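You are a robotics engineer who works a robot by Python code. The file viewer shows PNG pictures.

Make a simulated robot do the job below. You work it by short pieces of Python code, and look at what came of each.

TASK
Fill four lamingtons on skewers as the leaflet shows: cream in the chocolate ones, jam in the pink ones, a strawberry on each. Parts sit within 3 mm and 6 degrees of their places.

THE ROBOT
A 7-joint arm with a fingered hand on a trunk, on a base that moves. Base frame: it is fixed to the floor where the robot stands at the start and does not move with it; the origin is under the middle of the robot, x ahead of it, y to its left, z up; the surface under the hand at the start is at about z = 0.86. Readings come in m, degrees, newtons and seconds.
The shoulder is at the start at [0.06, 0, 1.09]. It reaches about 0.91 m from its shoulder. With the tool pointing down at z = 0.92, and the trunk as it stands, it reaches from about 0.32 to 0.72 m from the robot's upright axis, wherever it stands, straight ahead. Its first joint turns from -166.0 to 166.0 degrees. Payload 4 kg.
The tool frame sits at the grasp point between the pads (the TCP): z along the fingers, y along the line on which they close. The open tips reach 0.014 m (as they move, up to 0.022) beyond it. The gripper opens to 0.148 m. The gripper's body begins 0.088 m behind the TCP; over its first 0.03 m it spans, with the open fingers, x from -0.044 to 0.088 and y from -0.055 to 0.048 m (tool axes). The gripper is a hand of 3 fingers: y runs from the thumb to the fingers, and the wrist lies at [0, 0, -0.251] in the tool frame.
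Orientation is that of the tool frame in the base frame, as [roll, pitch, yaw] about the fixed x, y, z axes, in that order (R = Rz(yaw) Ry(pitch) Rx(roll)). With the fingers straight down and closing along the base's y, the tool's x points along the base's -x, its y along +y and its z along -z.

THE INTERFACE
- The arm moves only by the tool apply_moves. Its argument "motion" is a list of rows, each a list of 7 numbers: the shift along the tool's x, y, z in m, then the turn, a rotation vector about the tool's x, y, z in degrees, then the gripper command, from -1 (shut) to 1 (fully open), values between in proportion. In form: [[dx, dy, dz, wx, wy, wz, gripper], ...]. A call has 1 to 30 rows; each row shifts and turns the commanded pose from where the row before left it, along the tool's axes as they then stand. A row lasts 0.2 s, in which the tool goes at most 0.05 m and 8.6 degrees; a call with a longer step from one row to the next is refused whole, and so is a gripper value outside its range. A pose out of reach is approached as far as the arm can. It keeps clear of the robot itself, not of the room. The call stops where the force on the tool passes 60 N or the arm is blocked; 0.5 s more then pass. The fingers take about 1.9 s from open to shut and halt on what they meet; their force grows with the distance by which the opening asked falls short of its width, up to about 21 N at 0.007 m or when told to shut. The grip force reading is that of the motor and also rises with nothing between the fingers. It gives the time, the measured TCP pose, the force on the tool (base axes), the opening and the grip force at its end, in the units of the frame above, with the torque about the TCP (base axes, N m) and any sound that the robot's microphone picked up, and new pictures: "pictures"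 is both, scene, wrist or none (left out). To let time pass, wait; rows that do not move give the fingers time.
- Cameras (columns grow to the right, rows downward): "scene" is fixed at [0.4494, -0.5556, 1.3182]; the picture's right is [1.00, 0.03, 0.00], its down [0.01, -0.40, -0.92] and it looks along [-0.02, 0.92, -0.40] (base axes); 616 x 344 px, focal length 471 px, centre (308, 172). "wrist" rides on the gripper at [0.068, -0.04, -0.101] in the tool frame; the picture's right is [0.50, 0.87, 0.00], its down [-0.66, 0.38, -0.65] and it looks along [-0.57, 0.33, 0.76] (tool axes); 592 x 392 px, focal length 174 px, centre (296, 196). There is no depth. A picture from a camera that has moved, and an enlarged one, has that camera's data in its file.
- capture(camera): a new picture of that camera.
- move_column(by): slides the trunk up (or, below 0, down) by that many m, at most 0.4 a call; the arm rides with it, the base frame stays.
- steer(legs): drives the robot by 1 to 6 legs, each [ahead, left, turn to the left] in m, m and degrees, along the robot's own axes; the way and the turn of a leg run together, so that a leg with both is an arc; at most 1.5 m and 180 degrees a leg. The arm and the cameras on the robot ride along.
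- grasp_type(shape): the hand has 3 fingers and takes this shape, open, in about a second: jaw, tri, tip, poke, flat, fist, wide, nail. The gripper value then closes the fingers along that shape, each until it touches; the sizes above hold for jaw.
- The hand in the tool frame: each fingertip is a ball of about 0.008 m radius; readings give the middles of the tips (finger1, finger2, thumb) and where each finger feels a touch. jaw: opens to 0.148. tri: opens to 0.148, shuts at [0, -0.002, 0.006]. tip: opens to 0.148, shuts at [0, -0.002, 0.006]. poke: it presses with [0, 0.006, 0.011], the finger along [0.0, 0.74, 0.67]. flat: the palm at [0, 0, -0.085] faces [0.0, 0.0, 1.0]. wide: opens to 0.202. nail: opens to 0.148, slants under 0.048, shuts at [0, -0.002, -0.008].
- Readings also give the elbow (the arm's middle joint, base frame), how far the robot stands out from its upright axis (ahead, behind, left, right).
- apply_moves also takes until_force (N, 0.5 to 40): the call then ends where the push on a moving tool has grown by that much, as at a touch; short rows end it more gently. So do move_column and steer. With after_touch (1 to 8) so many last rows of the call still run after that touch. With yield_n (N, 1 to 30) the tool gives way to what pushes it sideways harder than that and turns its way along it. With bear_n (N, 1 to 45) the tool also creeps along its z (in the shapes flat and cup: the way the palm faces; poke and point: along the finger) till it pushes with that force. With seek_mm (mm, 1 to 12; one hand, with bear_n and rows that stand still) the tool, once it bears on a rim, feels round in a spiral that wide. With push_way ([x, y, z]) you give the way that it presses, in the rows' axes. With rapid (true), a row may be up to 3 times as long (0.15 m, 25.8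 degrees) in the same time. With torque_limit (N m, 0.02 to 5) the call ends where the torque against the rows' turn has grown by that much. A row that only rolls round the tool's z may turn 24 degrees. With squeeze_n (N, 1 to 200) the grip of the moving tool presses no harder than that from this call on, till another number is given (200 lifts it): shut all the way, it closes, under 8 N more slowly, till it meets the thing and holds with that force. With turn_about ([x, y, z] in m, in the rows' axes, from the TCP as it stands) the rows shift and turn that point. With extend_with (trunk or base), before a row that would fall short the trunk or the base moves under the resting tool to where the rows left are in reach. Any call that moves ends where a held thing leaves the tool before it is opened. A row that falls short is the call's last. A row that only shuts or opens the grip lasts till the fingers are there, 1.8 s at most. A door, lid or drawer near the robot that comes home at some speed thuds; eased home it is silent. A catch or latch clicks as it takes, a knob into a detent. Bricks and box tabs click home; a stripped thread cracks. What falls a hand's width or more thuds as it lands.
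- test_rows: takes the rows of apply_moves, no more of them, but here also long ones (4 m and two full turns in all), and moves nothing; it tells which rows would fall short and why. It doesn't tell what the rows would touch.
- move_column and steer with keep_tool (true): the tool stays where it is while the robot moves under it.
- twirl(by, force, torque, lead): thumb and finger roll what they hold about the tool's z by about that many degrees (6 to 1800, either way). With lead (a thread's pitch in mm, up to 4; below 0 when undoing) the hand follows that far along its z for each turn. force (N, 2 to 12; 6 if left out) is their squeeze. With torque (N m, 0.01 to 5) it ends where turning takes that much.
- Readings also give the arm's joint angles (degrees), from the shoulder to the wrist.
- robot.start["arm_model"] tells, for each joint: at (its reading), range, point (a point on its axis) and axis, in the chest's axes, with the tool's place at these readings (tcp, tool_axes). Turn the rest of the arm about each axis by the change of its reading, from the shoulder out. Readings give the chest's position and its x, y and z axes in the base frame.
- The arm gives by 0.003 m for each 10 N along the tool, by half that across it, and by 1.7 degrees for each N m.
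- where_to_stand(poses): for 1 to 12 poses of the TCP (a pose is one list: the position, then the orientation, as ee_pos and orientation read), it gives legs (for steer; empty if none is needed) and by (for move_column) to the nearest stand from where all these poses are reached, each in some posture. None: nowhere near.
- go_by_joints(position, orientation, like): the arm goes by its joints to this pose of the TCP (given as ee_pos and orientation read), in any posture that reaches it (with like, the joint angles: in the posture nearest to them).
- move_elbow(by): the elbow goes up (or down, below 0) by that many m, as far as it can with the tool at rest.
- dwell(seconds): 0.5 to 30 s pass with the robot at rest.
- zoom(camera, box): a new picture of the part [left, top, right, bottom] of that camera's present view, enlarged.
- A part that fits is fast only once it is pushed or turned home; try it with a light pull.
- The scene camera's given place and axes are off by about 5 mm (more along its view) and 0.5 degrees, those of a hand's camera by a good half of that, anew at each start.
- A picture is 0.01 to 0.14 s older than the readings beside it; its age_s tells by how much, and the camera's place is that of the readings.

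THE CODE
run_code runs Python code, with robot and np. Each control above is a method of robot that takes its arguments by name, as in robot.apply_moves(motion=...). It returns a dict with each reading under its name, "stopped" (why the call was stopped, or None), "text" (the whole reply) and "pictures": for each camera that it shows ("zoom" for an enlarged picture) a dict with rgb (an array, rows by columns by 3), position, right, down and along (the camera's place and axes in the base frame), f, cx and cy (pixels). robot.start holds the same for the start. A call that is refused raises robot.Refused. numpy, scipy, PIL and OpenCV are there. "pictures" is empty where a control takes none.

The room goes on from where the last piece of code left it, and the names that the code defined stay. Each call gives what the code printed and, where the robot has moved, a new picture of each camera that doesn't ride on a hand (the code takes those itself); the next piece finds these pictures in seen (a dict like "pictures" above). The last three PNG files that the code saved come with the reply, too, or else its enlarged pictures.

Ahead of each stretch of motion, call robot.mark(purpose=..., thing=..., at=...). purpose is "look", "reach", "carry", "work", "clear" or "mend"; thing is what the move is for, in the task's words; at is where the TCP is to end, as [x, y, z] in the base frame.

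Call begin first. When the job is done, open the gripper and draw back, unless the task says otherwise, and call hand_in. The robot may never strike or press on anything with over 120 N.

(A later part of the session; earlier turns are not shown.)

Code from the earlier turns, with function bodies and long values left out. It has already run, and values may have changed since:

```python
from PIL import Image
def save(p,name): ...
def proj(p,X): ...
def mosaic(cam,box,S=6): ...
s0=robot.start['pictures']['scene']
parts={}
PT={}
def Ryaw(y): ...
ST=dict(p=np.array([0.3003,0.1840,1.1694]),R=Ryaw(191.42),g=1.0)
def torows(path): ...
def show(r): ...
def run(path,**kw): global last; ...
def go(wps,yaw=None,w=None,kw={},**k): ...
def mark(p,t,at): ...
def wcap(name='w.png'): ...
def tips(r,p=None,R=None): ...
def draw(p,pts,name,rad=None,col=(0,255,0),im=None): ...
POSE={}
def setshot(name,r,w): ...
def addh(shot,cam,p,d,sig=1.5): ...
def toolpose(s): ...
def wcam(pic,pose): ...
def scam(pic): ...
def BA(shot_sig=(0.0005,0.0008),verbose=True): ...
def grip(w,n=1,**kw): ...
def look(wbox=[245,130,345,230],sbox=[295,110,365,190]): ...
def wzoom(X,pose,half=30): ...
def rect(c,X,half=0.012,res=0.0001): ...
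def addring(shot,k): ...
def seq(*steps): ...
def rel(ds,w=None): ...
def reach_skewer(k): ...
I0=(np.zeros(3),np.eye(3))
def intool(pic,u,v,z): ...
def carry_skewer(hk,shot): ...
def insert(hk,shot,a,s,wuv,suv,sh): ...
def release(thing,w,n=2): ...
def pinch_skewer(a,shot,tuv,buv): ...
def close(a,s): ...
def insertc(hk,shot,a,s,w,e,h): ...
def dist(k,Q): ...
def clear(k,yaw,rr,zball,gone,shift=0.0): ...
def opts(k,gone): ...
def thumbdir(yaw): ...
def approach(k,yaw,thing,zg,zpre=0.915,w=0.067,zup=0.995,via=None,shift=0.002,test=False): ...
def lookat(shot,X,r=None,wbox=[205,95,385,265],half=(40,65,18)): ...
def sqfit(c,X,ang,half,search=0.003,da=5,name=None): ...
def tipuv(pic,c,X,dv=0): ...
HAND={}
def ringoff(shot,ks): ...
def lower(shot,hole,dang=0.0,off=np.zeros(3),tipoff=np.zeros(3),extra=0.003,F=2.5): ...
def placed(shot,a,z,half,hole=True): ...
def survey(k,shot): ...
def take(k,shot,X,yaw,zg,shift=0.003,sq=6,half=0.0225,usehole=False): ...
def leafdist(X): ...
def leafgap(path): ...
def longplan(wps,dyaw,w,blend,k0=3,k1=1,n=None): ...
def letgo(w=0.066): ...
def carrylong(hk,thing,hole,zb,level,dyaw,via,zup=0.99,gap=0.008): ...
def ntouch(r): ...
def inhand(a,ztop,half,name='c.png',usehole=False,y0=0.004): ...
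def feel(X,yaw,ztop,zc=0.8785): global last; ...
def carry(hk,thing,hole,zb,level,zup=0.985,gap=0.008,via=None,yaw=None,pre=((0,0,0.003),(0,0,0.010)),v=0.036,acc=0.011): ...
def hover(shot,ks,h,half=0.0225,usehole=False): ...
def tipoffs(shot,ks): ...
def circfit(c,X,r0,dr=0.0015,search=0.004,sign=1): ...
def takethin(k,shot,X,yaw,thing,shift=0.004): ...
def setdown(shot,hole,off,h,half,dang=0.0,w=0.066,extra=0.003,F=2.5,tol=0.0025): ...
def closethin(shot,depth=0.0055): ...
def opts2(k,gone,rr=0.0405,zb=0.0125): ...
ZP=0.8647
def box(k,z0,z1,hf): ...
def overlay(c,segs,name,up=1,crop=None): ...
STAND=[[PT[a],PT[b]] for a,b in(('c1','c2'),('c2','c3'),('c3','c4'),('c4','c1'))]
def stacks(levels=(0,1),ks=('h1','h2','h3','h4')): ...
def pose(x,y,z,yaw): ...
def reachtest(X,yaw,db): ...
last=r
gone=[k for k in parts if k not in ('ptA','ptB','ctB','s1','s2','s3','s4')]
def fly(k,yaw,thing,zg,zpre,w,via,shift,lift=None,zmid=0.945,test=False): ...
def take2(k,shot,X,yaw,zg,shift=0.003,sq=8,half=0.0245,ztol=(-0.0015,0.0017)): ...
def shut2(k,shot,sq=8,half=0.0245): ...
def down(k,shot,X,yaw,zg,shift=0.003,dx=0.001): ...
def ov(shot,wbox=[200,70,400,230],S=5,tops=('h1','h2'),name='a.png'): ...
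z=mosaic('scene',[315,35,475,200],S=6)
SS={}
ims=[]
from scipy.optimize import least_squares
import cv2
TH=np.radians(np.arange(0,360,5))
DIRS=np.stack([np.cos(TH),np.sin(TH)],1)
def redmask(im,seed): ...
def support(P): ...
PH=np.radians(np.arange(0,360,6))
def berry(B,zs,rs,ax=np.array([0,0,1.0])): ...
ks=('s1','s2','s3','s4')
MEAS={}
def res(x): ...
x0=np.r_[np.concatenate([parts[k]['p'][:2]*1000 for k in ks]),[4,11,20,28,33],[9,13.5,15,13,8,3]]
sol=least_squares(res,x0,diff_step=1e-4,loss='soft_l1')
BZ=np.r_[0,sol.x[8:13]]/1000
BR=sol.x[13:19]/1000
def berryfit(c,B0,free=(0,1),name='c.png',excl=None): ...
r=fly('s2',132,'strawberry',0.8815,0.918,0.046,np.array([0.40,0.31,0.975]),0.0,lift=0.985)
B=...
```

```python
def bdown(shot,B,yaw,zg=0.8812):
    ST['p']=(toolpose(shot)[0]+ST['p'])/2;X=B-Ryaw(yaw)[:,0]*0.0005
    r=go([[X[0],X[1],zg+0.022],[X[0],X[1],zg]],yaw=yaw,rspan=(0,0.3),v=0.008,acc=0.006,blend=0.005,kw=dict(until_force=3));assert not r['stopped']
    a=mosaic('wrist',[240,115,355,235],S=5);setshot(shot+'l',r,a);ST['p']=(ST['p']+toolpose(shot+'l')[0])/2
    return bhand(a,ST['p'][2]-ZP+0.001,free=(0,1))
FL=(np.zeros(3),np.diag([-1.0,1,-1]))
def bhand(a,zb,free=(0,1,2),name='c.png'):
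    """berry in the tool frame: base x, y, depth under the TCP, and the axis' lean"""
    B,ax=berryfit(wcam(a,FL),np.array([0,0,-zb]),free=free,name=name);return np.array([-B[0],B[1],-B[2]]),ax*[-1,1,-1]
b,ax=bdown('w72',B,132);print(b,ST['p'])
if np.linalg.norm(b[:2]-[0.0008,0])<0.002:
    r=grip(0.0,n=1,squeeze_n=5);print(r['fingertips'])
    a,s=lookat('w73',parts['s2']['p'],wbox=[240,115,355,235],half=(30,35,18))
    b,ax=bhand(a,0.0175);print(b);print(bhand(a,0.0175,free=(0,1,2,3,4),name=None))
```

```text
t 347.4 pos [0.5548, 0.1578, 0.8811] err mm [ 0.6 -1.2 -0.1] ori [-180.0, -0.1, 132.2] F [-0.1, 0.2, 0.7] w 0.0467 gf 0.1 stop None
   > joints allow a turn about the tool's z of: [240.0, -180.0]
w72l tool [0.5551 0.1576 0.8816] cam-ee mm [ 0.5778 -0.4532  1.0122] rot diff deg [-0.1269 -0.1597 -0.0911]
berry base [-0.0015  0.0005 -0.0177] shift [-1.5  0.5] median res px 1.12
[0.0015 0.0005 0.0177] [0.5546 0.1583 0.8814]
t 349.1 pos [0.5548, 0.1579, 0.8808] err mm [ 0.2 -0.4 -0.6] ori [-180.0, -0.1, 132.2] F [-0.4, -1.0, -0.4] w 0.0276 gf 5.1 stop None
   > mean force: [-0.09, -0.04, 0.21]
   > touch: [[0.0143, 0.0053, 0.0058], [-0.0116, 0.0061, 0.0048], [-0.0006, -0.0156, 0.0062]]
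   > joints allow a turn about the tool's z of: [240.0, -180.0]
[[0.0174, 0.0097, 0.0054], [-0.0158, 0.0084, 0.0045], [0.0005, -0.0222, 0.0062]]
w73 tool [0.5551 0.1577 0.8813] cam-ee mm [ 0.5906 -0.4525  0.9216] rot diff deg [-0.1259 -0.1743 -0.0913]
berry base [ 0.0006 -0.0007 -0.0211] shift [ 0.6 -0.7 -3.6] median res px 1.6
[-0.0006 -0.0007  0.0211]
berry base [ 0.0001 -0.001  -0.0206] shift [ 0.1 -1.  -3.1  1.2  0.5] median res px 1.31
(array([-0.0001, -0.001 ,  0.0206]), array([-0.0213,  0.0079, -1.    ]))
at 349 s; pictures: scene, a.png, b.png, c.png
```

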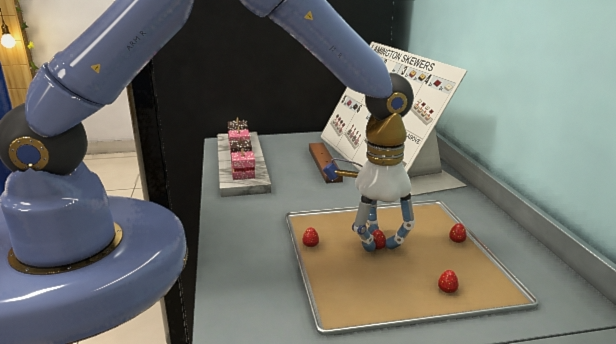

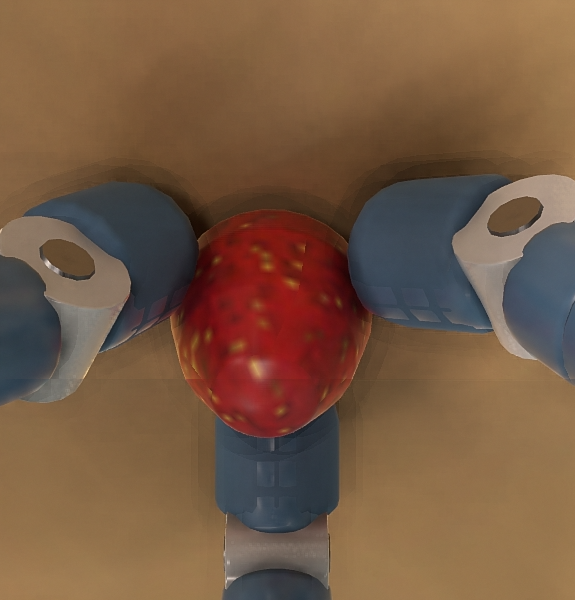

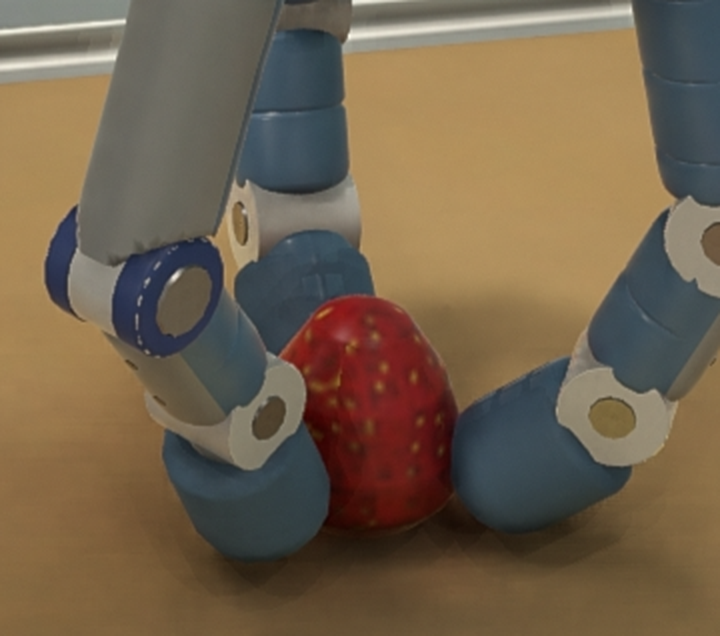

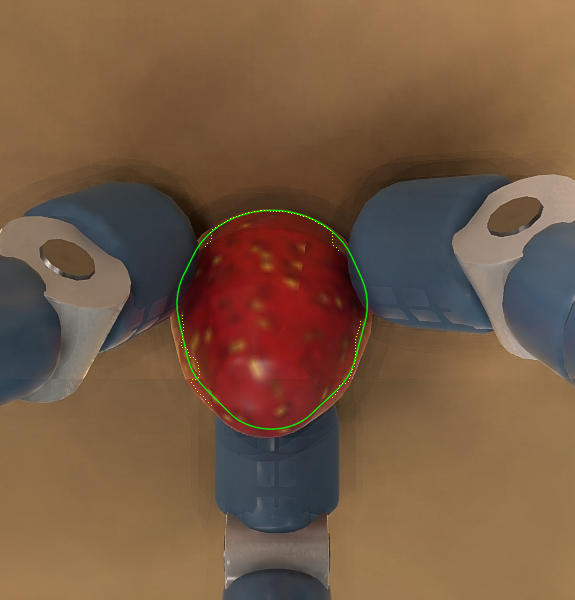

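```python
def redmask(im,seed,th=1.62):
    f=cv2.GaussianBlur(im.astype(float),(0,0),0.8)+4
    m=((f[...,0]/f[...,1]>th)&(f[...,0]/f[...,2]>1.6)&(f[...,0]>22)).astype(np.uint8)
    m=cv2.morphologyEx(m,cv2.MORPH_CLOSE,np.ones((5,5),np.uint8));m=cv2.morphologyEx(m,cv2.MORPH_OPEN,np.ones((3,3),np.uint8))
    n,lab,st,cen=cv2.connectedComponentsWithStats(m);d=[np.linalg.norm(cen[i]-seed)+(1e5 if st[i,4]<1500 else 0) for i in range(1,n)]
    return lab==1+int(np.argmin(d))
b,ax=bhand(a,0.0175,free=(0,1),name='d.png');print(b,bhand(a,0.0175,free=(0,1,2),name=None)[0])
AREF=a
ST['p']=(ST['p']+toolpose('w73')[0])/2
hole=np.array([0.0011,-0.0011]);zb=ST['p'][2]-ZP;print(zb)
r=carry('h1','strawberry',hole,zb,0.9302,zup=0.995,yaw=132,via=np.array([0.40,0.40,0.995]))
a,s=lookat('w74',PT['h1'],wbox=[240,115,355,235],half=(30,70,0))
```

```text
berry base [-0.0013 -0.002  -0.0175] shift [-1.3 -2. ] median res px 1.19
berry base [-0.0025 -0.0026 -0.0151] shift [-2.5 -2.6  2.4] median res px 0.73
[ 0.0013 -0.002   0.0175] [ 0.0025 -0.0026  0.0151]
0.016631914777340828
t 354.4 pos [0.2297, 0.6566, 0.9681] err mm [-0.3 -0.6 -1.7] ori [-180.0, 0.0, 132.2] F [-0.5, 0.4, 0.6] w 0.027 gf 5.0 stop None
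   > touch: [[0.0143, 0.0055, 0.0055], [-0.0122, 0.0063, 0.0064], [-0.0003, -0.0157, 0.0055]]
   > joints allow a turn about the tool's z of: [150.0, -220.0]
w74 tool [0.2299 0.6571 0.9687] cam-ee mm [0.4507 0.9146 1.1743] rot diff deg [-0.0113 -0.1095 -0.0963]
at 354 s; pictures: scene, d.png, a.png, b.png
```

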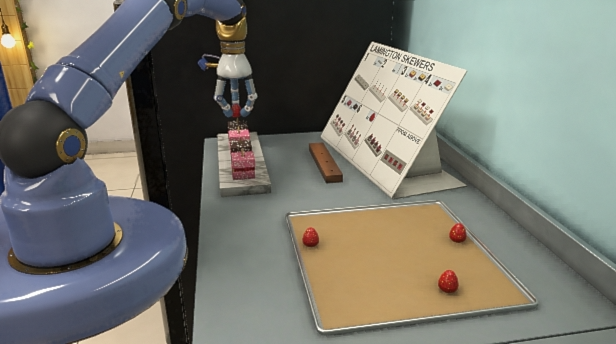

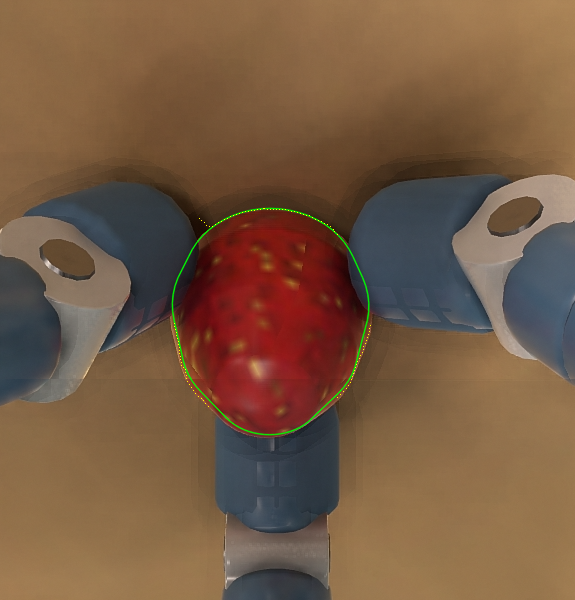

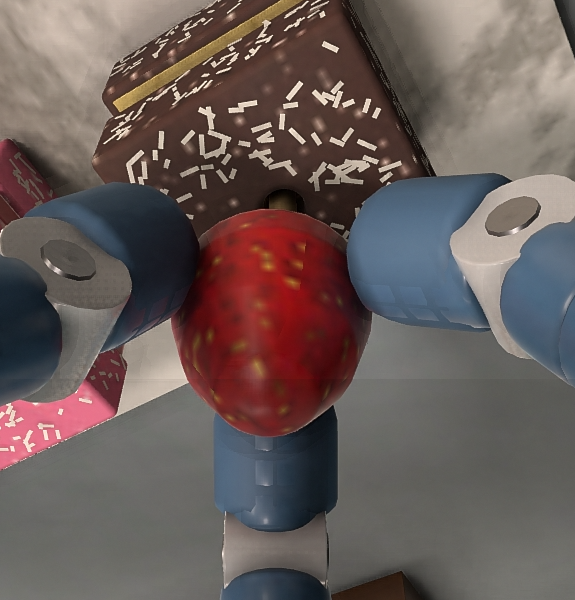

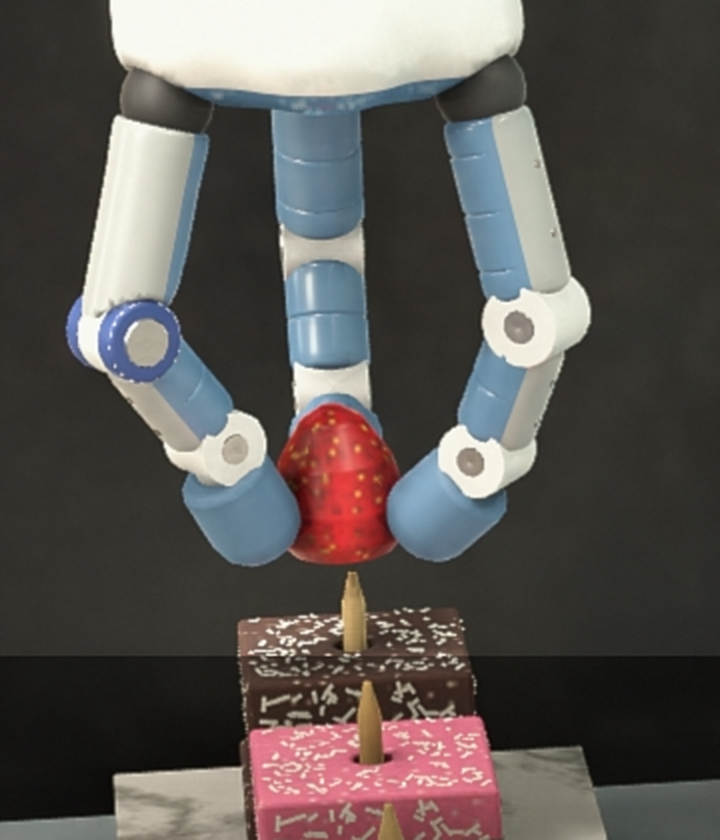

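```python
def ovb(shot,k,hole,zb,name='a.png',wbox=[215,85,375,235],S=6):
    a=mosaic('wrist',wbox,S=S);cw=wcam(a,shot);p,R=toolpose(shot)
    segs=STAND+[s_ for j in ('h1','h2','h3','h4') for s_ in box(j,0.9095,0.9287,0.0245)[1::2]+box(j,0.8805,0.9,0.0245)[0::2]]
    for j in ('h1','h2','h3','h4'):
        C=berry(np.r_[PT[j][:2],0.9287],[0],[0.004]);segs+=[[C[i],C[(i+3)%60]] for i in range(0,60,3)]
    overlay(cw,segs,name);return cw
cw=ovb('w74','h1',hole,zb)
X0=np.r_[PT['h1'][:2],0.9287];X,ang,sc=sqfit(cw,X0,12.14,0.0245,search=0.004);print(1000*(X-X0)[:2],ang,sc)
p,R=toolpose('w74');print('berry base',p+R@np.r_[hole,zb],PT['h1'])
```

```text
[-4.   1.7] 16.64 15.5724
berry base [0.2284 0.6571 0.9521] [0.2285 0.6573 0.8813]
at 354 s; pictures: a.png
```

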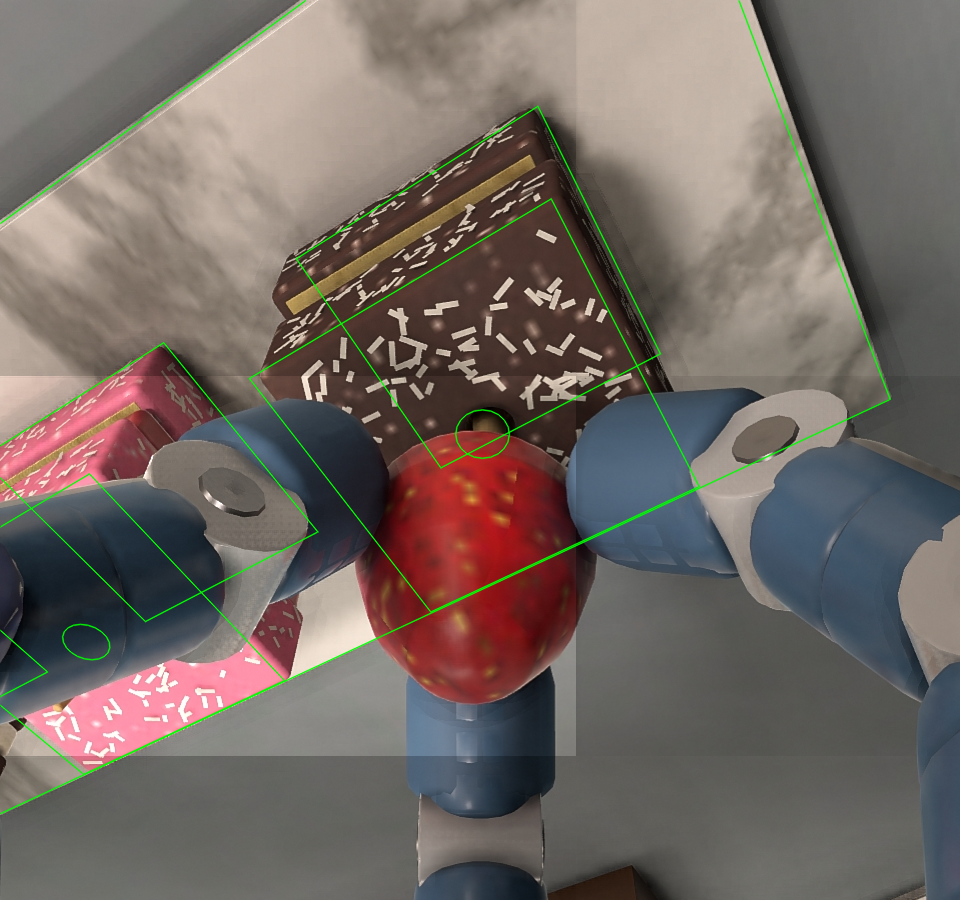

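```python
r=lower('w74',hole,off=np.array([0.0008,0.0008,0]),tipoff=np.array([0.0006,0.0005,0]),F=3)
a,s=lookat('w75',PT['h1'],wbox=[240,115,355,235],half=(30,55,0))
```

```text
shift mm [0.8848 0.9216] final z 0.9468319147773409
t 356.7 pos [0.2301, 0.6578, 0.9456] err mm [-0.8 -0.2  1.9] ori [-180.0, 0.0, 132.2] F [1.2, -0.4, 1.8] w 0.0273 gf 5.0 stop None
   > touch: [[0.0141, 0.0059, 0.005], [-0.0123, 0.0057, 0.0052], [-0.0016, -0.0158, 0.005]]
   > joints allow a turn about the tool's z of: [150.0, -220.0]
underside above its level, mm: -1.231914777340859
w75 tool [0.2303 0.6584 0.9454] cam-ee mm [ 0.3384  1.1321 -0.3896] rot diff deg [-0.0578  0.0028 -0.1595]
at 357 s; pictures: scene, a.png, b.png
```

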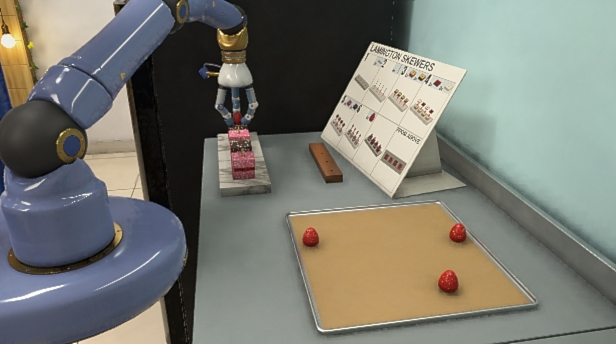

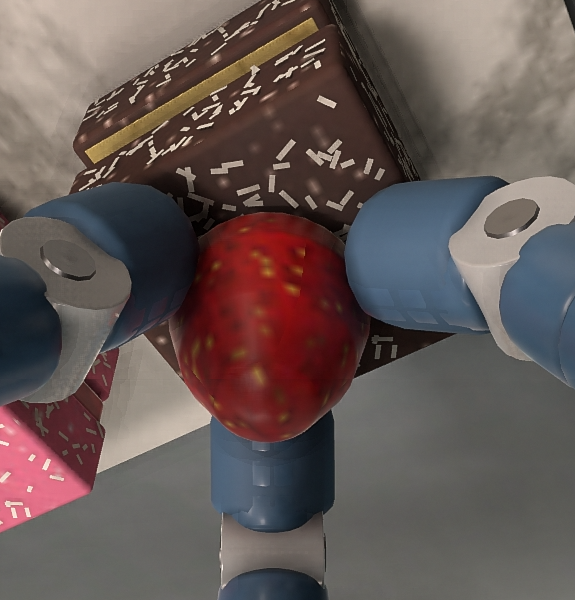

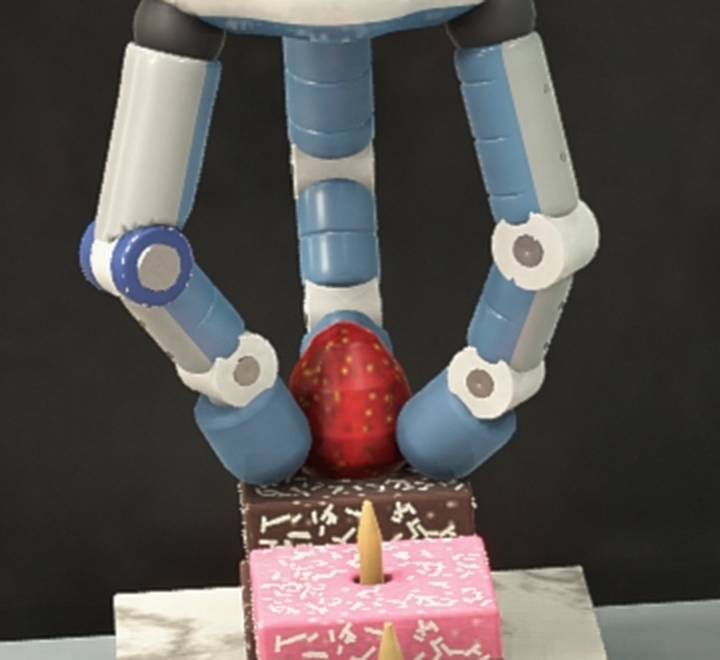

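```python
mark('clear','strawberry',ST['p']+[0,0,0.05])
ST['p']=np.r_[toolpose('w75')[0][:2],0.9445]
r=run(rel([[0,0,0.0018]]*4,w=0.046));print(r['fingertips'])
a,s=lookat('w76',PT['h1'],wbox=[230,105,365,235],half=(30,55,0))
B,ax=berryfit(scam(s),np.r_[PT['h1'][:2],0.9287],free=(0,2,3),name=None)
```

```text
t 357.9 pos [0.2299, 0.6588, 0.9461] err mm [-0.4  0.4 -0.2] ori [-180.0, -0.1, 132.2] F [-0.6, 0.3, -0.2] w 0.0459 gf 0.0 stop None
   > mean force: [0.21, 0.15, 0.04]
   > joints allow a turn about the tool's z of: [150.0, -220.0]
[[0.0261, 0.0154, 0.0065], [-0.0262, 0.0152, 0.0065], [-0.0001, -0.0319, 0.0055]]
w76 tool [0.23   0.6589 0.946 ] cam-ee mm [ 0.2389  0.1297 -0.111 ] rot diff deg [-0.1281  0.0284  0.0368]
berry base [0.2295 0.6573 0.9285] shift [ 1.1 -0.2 -1.8] median res px 0.59
at 358 s; pictures: scene, a.png, b.png
```

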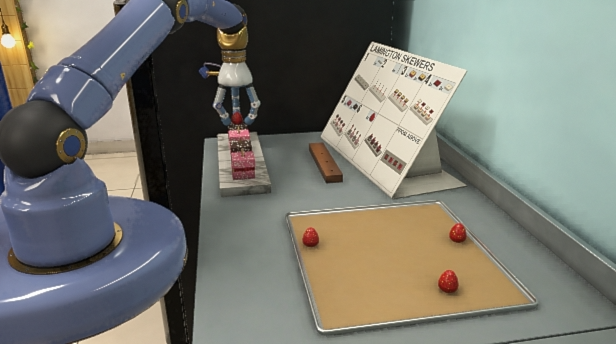

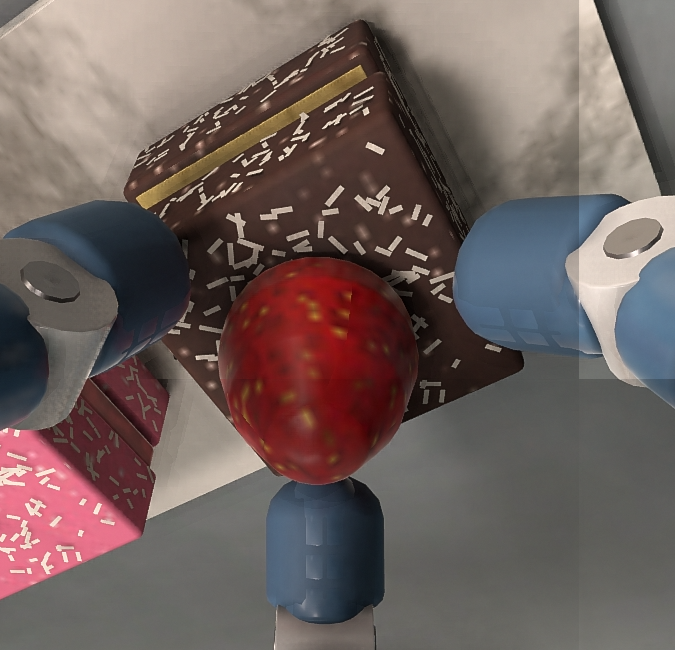

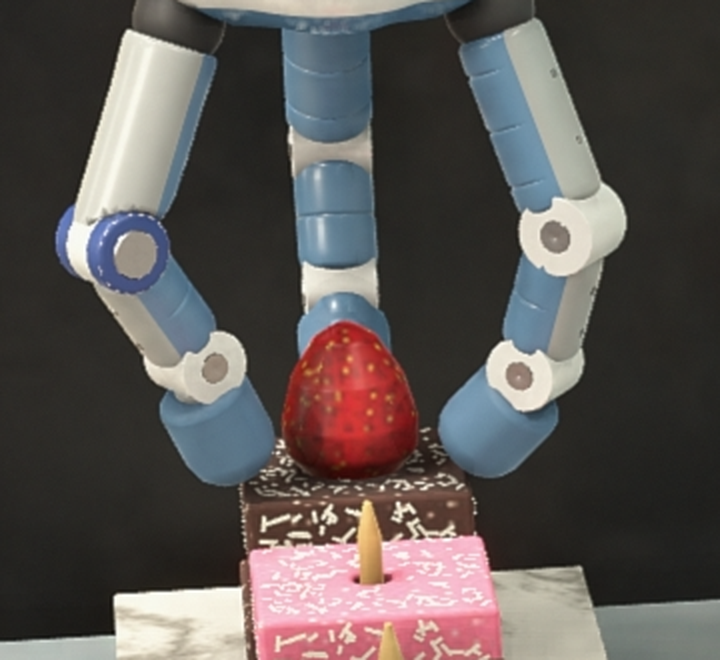

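```python
gone.append('s2');ST['p']=(ST['p']+toolpose('w76')[0])/2
def bsurvey(k,shot):
    a,s=lookat(shot,parts[k]['p'],wbox=[225,95,365,225],half=(40,65,18))
    return berryfit(wcam(a,shot),np.r_[parts[k]['p'][:2],ZP-0.001],free=(0,1))[0]
r=fly('s1',162,'strawberry',0.8815,0.918,0.044,np.array([0.36,0.42,0.995]),0.0,lift=1.003)
if r: B=bsurvey('s1','w77')
```

```text
19 every row is in reach
fingertips at the last pose, as now bent (base frame): [[0.417, 0.185, 0.913], [0.466, 0.169, 0.913], [0.427, 0.133, 0.913]] leaflet gap 0.18
t 362.0 pos [0.4355, 0.1608, 0.92] err mm [-0.1 -2.3  2. ] ori [-180.0, -0.2, 161.7] F [0.1, -0.5, -0.2] w 0.0452 gf 0.0 stop None
   > joints allow a turn about the tool's z of: [280.0, -170.0]
[[0.0258, 0.015, 0.0049], [-0.0262, 0.0152, 0.0065], [0.0004, -0.0293, 0.0066]] [2.0, 20.5, 6.8, 119.7, -3.7, 40.3, -53.3]
w77 tool [0.4353 0.1619 0.9191] cam-ee mm [-0.4558  2.1148 -1.7452] rot diff deg [-0.1077 -0.1609  0.0077]
berry base [0.4355 0.1627 0.8637] shift [-0.1 -0.4] median res px 2.12
at 362 s; pictures: scene, a.png, b.png, c.png
```

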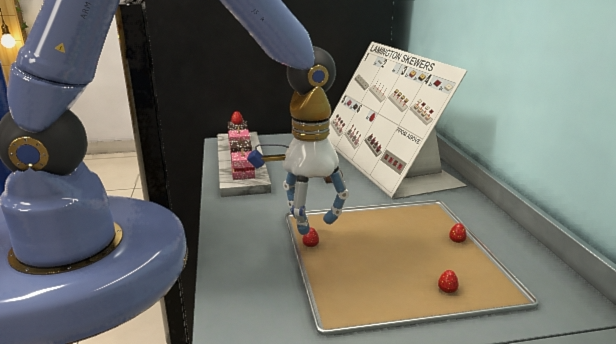

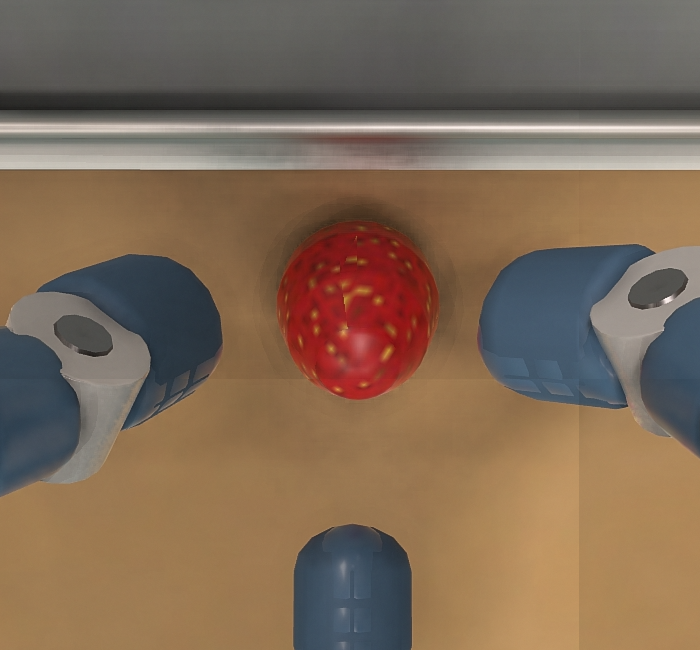

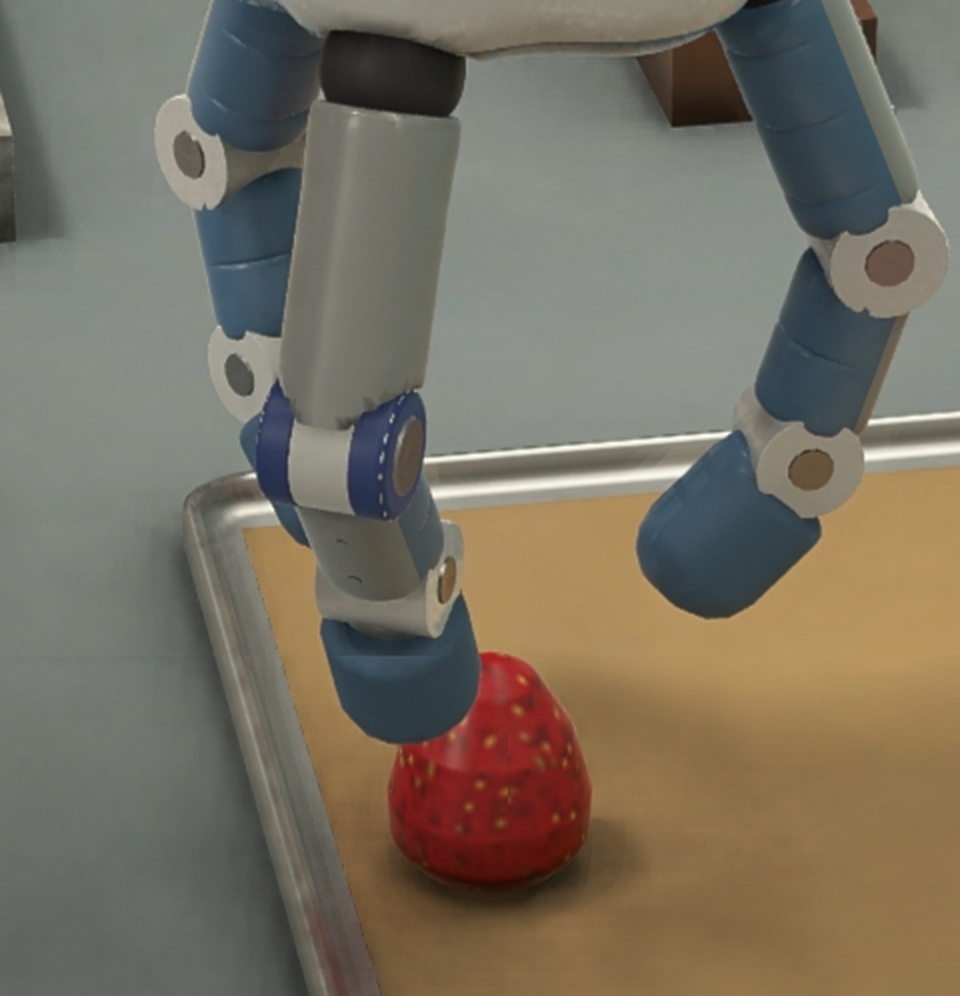

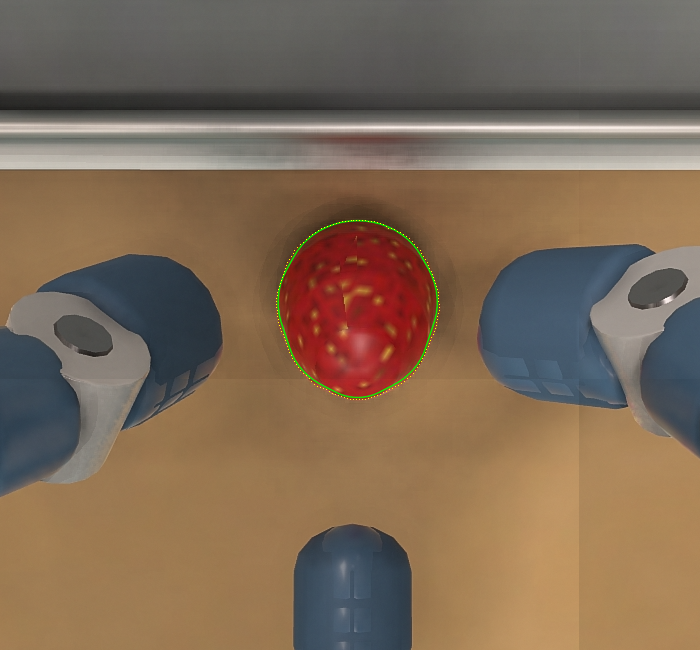

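```python
def circum(t):
    P=np.array(t)[:,:2];A=2*(P[1:]-P[0]);return np.linalg.solve(A,(P[1:]**2).sum(1)-(P[0]**2).sum())
def btake(k,shot,B,yaw):
    b,ax=bdown(shot,B,yaw);print(b,ST['p']);assert np.linalg.norm(b[:2]-[0.0008,0])<0.0028 and 0.8795<ST['p'][2]<0.8828
    r=grip(0.0,n=1,squeeze_n=5);assert ntouch(r)==3 and r['gripper_force']>4
    a=mosaic('wrist',[240,115,355,235],S=5);setshot(shot+'g',r,a);ST['p']=(ST['p']+toolpose(shot+'g')[0])/2;zb=ST['p'][2]-ZP
    b,ax=bhand(a,zb+0.0009,free=(0,1),name='d.png');c=circum(r['touch']);print('in hand: picture',b,'touch',c);return (b[:2]+c)/2+[0,0.0003],zb
def bhover(shot,hk):
    a,s=lookat(shot,PT[hk],wbox=[240,115,355,235],half=(30,70,0));p,R=toolpose(shot)
    b,ax=bhand(a,HAND['zb']+0.0009,free=(0,1),name=None);print('in hand',b,'touch',circum(last['touch']));X=p+R@np.r_[HAND['hole'],HAND['zb']];print('base off mm',1000*(X-PT[hk])[:2],'z',X[2])
    ovb(shot,hk,None,None)
hole,zb=btake('s1','w77',B,162)
r=carry('h2','strawberry',hole,zb,0.9297,zup=0.995,yaw=132,via=np.array([0.37,0.35,0.995]))
bhover('w78','h2')
```

```text
t 364.1 pos [0.4366, 0.1634, 0.8831] err mm [0.6 0.9 1.9] ori [-179.8, -0.3, 162.2] F [-0.8, -0.7, -0.4] w 0.0452 gf 0.0 stop None
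   > joints allow a turn about the tool's z of: [280.0, -170.0]
w77l tool [0.437  0.1629 0.8827] cam-ee mm [ 0.7188 -1.0046 -0.7158] rot diff deg [ 0.0036 -0.2658 -0.0046]
berry base [-0.0025 -0.0003 -0.0183] shift [-2.5 -0.3] median res px 1.97
[ 0.0025 -0.0003  0.0183] [0.4365 0.1627 0.882 ]
t 365.8 pos [0.4364, 0.1634, 0.8833] err mm [-0.1  0.7  1.3] ori [-179.8, -0.3, 162.2] F [0.7, -0.6, -0.1] w 0.026 gf 3.5 stop None
   > mean force: [0.23, -0.02, 0.06]
   > touch: [[0.013, 0.008, 0.0071], [-0.0107, 0.0077, 0.0069], [0.0005, -0.0137, 0.0066]]
   > joints allow a turn about the tool's z of: [280.0, -170.0]
Traceback (most recent call last):
  File "code136", line 12, in <module>
    hole,zb=btake('s1','w77',B,162)
            ~~~~~^^^^^^^^^^^^^^^^^^
  File "code136", line 5, in btake
    r=grip(0.0,n=1,squeeze_n=5);assert ntouch(r)==3 and r['gripper_force']>4
                                       ^^^^^^^^^^^^^^^^^^^^^^^^^^^^^^^^^^^^^
AssertionError
at 366 s; pictures: scene, c.png
```

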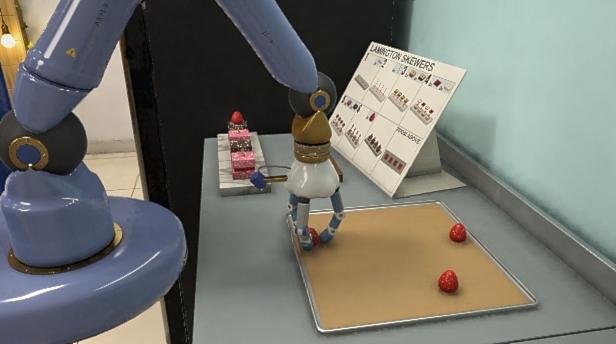

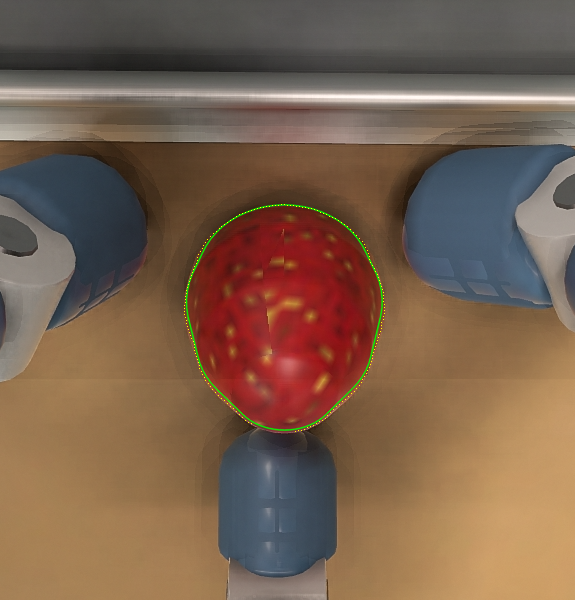

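```python
a,s=lookat('w77g',parts['s1']['p'],wbox=[240,115,355,235],half=(30,35,18))
print(last['fingertips'])
b,ax=bhand(a,0.0190,free=(0,1),name='c.png');print(b,circum(last['touch']));print(bhand(a,0.019,free=(0,1,3,4),name=None));print(bhand(AREF,0.0175,free=(0,1,3,4),name=None))
```

```text
w77g tool [0.4368 0.1629 0.8829] cam-ee mm [ 0.8167 -1.008  -0.718 ] rot diff deg [ 0.0073 -0.2618 -0.0145]
[[0.018, 0.0108, 0.0059], [-0.0168, 0.01, 0.0057], [-0.0006, -0.0209, 0.0061]]
berry base [-0.0017 -0.0007 -0.019 ] shift [-1.7 -0.7] median res px 1.18
[ 0.0017 -0.0007  0.019 ] [0.0012 0.0003]
berry base [-0.003  -0.0014 -0.019 ] shift [-3.  -1.4  7.2  4.4] median res px 1.19
(array([ 0.003 , -0.0014,  0.019 ]), array([-0.1264,  0.0761, -1.    ]))
berry base [-0.0033 -0.0014 -0.0175] shift [-3.3 -1.4 10.4 -1.5] median res px 0.99
(array([ 0.0033, -0.0014,  0.0175]), array([-0.1814, -0.0256, -1.    ]))
at 366 s; pictures: a.png, b.png, c.png
```

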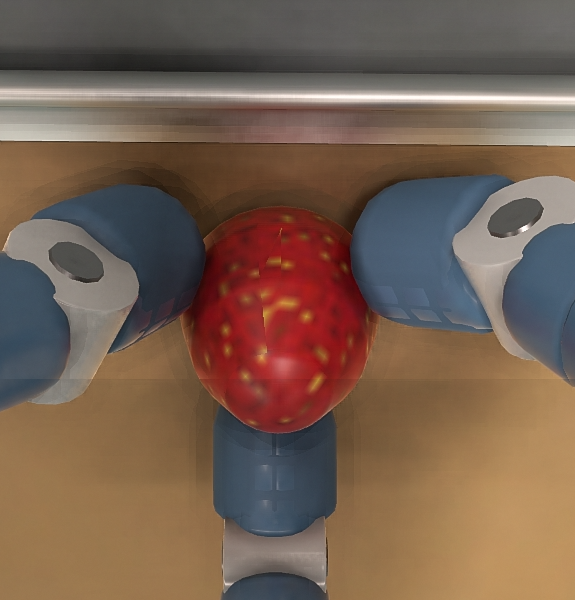

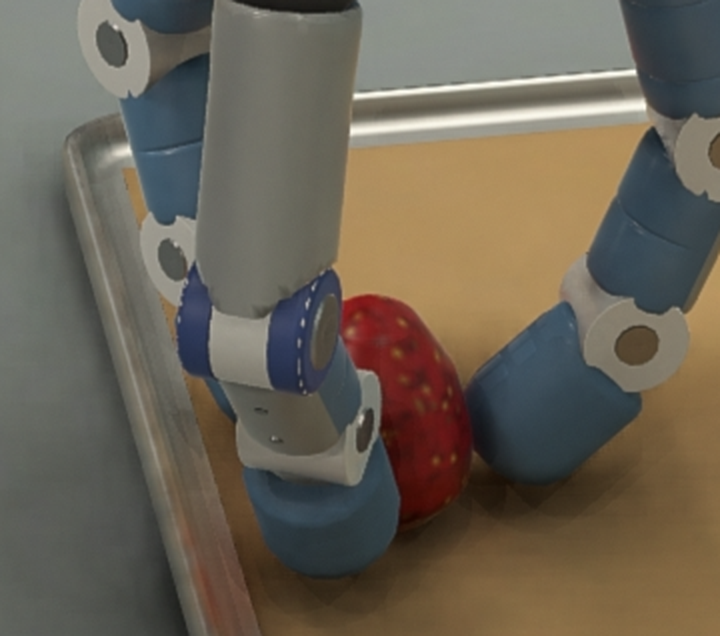

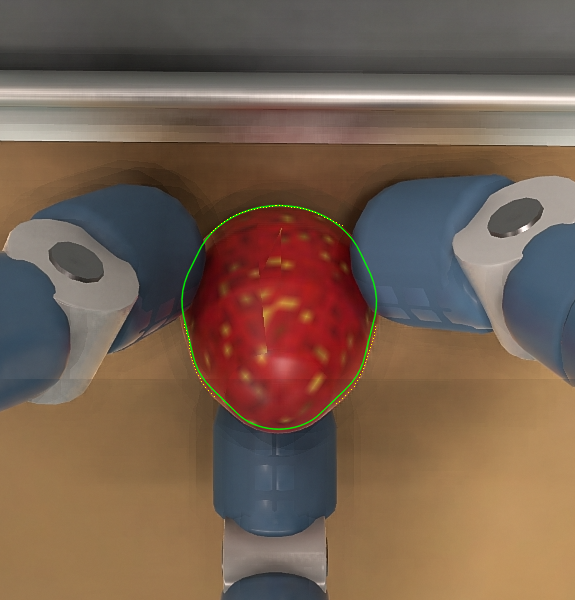

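```python
ST['p']=(ST['p']+toolpose('w77g')[0])/2;zb=0.0181;hole=np.array([0.0013,0.0])
mark('carry','strawberry',np.r_[PT['h2'][:2],0.9297+zb])
r=run(rel([[0,0,0.0015],[0,0,0.004]]));a0=a
a=mosaic('wrist',[240,115,355,235],S=5);b,ax=bhand(a,0.0190,free=(0,1),name='c.png')
def slip(a0,a):
    g=lambda q:cv2.cvtColor(q['rgb'],cv2.COLOR_RGB2GRAY).astype(np.float32)
    m=cv2.matchTemplate(g(a)[220:420,200:360],g(a0)[245:395,225:335],cv2.TM_CCOEFF_NORMED);y,x=np.unravel_index(m.argmax(),m.shape);return x-25,y-25,round(float(m.max()),2)
print(slip(a0,a))
```

```text
t 366.6 pos [0.4356, 0.1626, 0.8863] err mm [-1.  -0.2 -0.2] ori [-179.9, -0.2, 162.2] F [-0.3, 0.1, -0.3] w 0.0275 gf 4.2 stop None
   > touch: [[0.0132, 0.0068, 0.007], [-0.0117, 0.0088, 0.0061], [0.0008, -0.0142, 0.0074]]
   > joints allow a turn about the tool's z of: [280.0, -170.0]
berry base [-0.0015 -0.0006 -0.019 ] shift [-1.5 -0.6] median res px 1.07
(np.int64(3), np.int64(-2), 0.97)
at 367 s; pictures: scene, c.png
```

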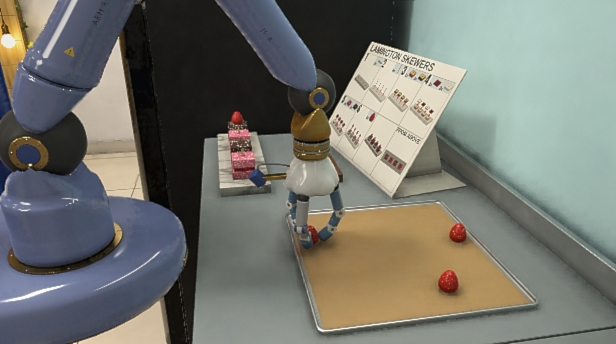

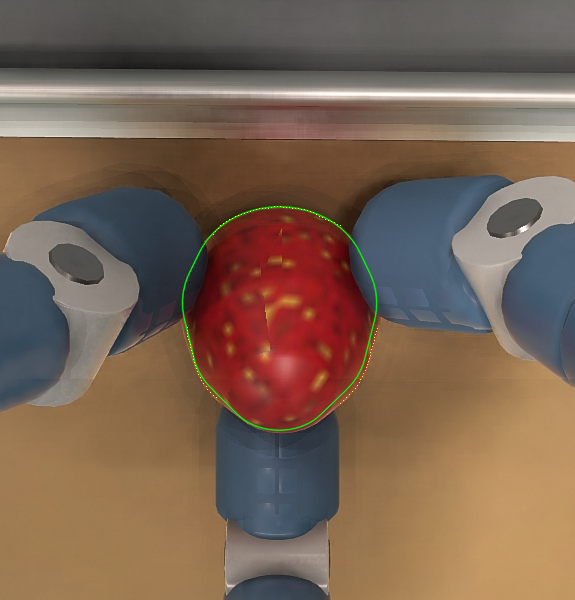

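```python
a1=a
r=carry('h2','strawberry',hole,zb,0.9297,zup=0.995,yaw=132,via=np.array([0.37,0.35,0.995]),pre=())
print(slip(a1,mosaic('wrist',[240,115,355,235],S=5)))
bhover('w78','h2')
```

```text
t 370.8 pos [0.2467, 0.5782, 0.9689] err mm [ 0.5  0.2 -2.4] ori [180.0, 0.0, 131.9] F [0.6, 0.8, -0.1] w 0.027 gf 5.0 stop None
   > touch: [[0.0133, 0.007, 0.0063], [-0.0106, 0.0093, 0.005], [0.0009, -0.0143, 0.0075]]
   > joints allow a turn about the tool's z of: [170.0, -230.0]
(np.int64(-3), np.int64(-1), 0.71)
w78 tool [0.2467 0.578  0.9691] cam-ee mm [ 0.0401 -0.3121  0.3722] rot diff deg [0.1064 0.0077 0.0002]
berry base [-0.0281 -0.0153 -0.019 ] shift [-28.1 -15.3] median res px 19.26
in hand [ 0.0281 -0.0153  0.019 ] touch [0.0006 0.0001]
base off mm [0.5016 0.0857] z 0.9509870410377104
at 371 s; pictures: scene, b.png, a.png
```

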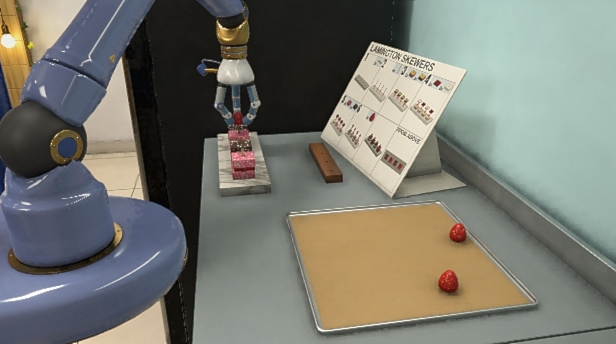

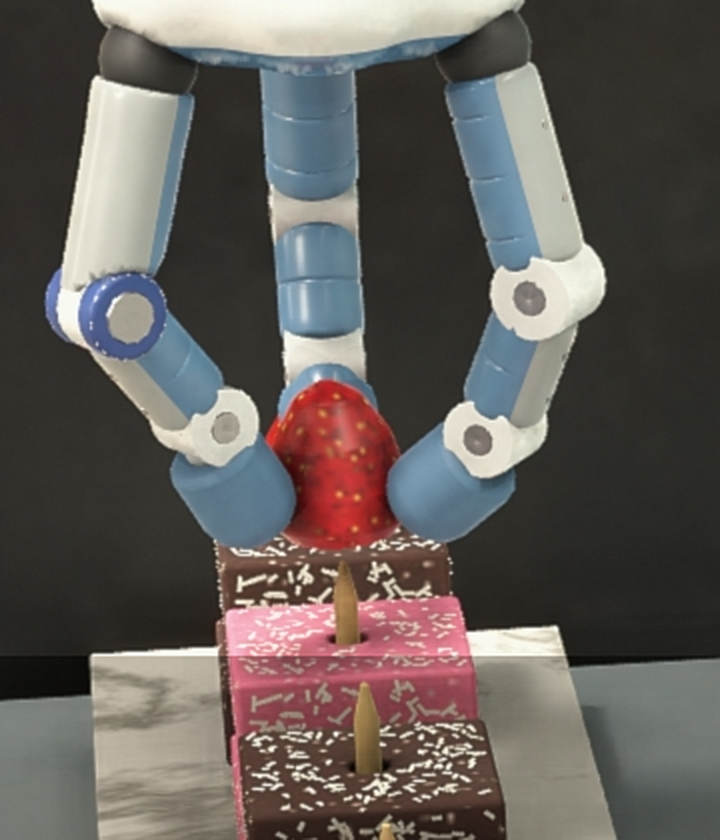

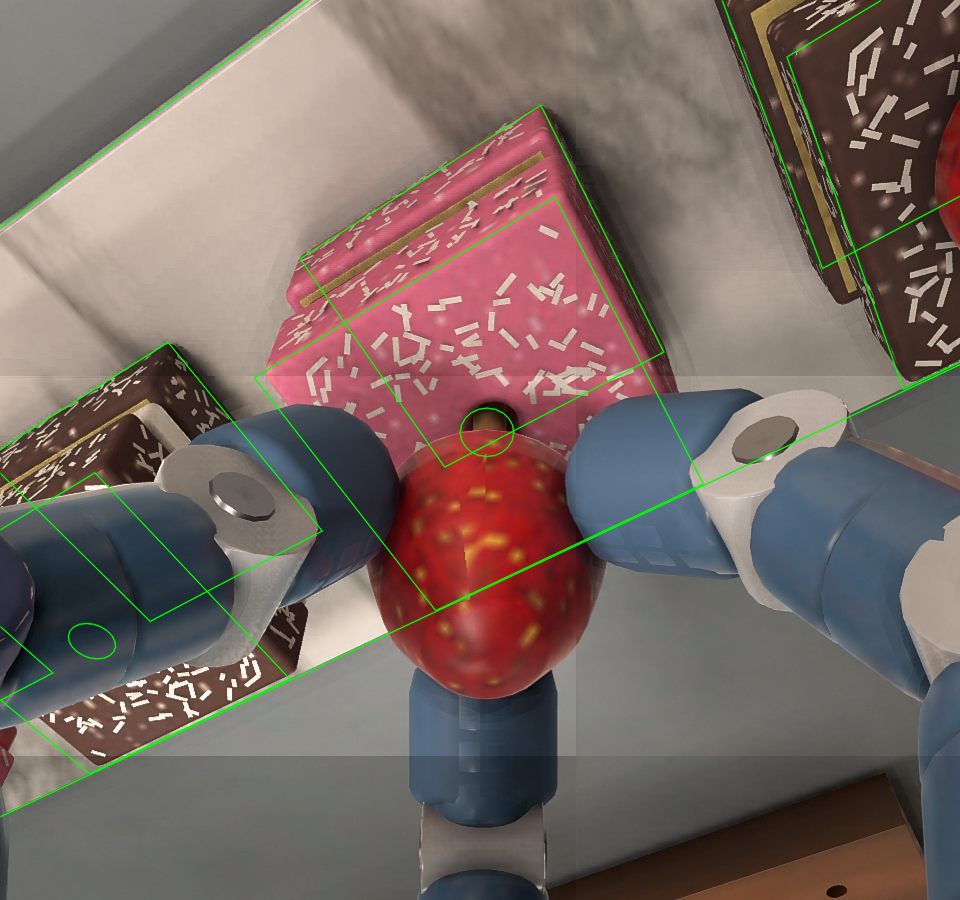

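```python
r=lower('w78',hole,off=np.array([0.0007,0.0006,0]),tipoff=np.array([0.0005,0.0001,0]),F=2.5)
a,s=lookat('w79',PT['h2'],wbox=[240,115,355,235],half=(30,55,0))
```

```text
shift mm [0.1971 0.5311] final z 0.9478
t 373.3 pos [0.2452, 0.5786, 0.947] err mm [0. 0. 0.] ori [180.0, -0.1, 131.9] F [0.7, -0.5, 2.2] w 0.0264 gf 5.2 stop stopped in row 9: the force on the tool changed by as much as was asked; the commanded pose now lies on the row's line, as far along as the tool got
   > touch: [[0.0128, 0.0081, 0.0078], [-0.0112, 0.0083, 0.0073], [0.0014, -0.0139, 0.0074]]
   > joints allow a turn about the tool's z of: [170.0, -230.0]
   > stopped in row 9: the force on the tool changed by as much as was asked; the commanded pose now lies on the row's line, as far along as the tool got
underside above its level, mm: -0.8000000000000229
w79 tool [0.2455 0.5785 0.9472] cam-ee mm [ 0.6779 -0.2999  0.4988] rot diff deg [ 0.0378 -0.0401  0.0632]
at 373 s; pictures: scene, a.png, b.png
```

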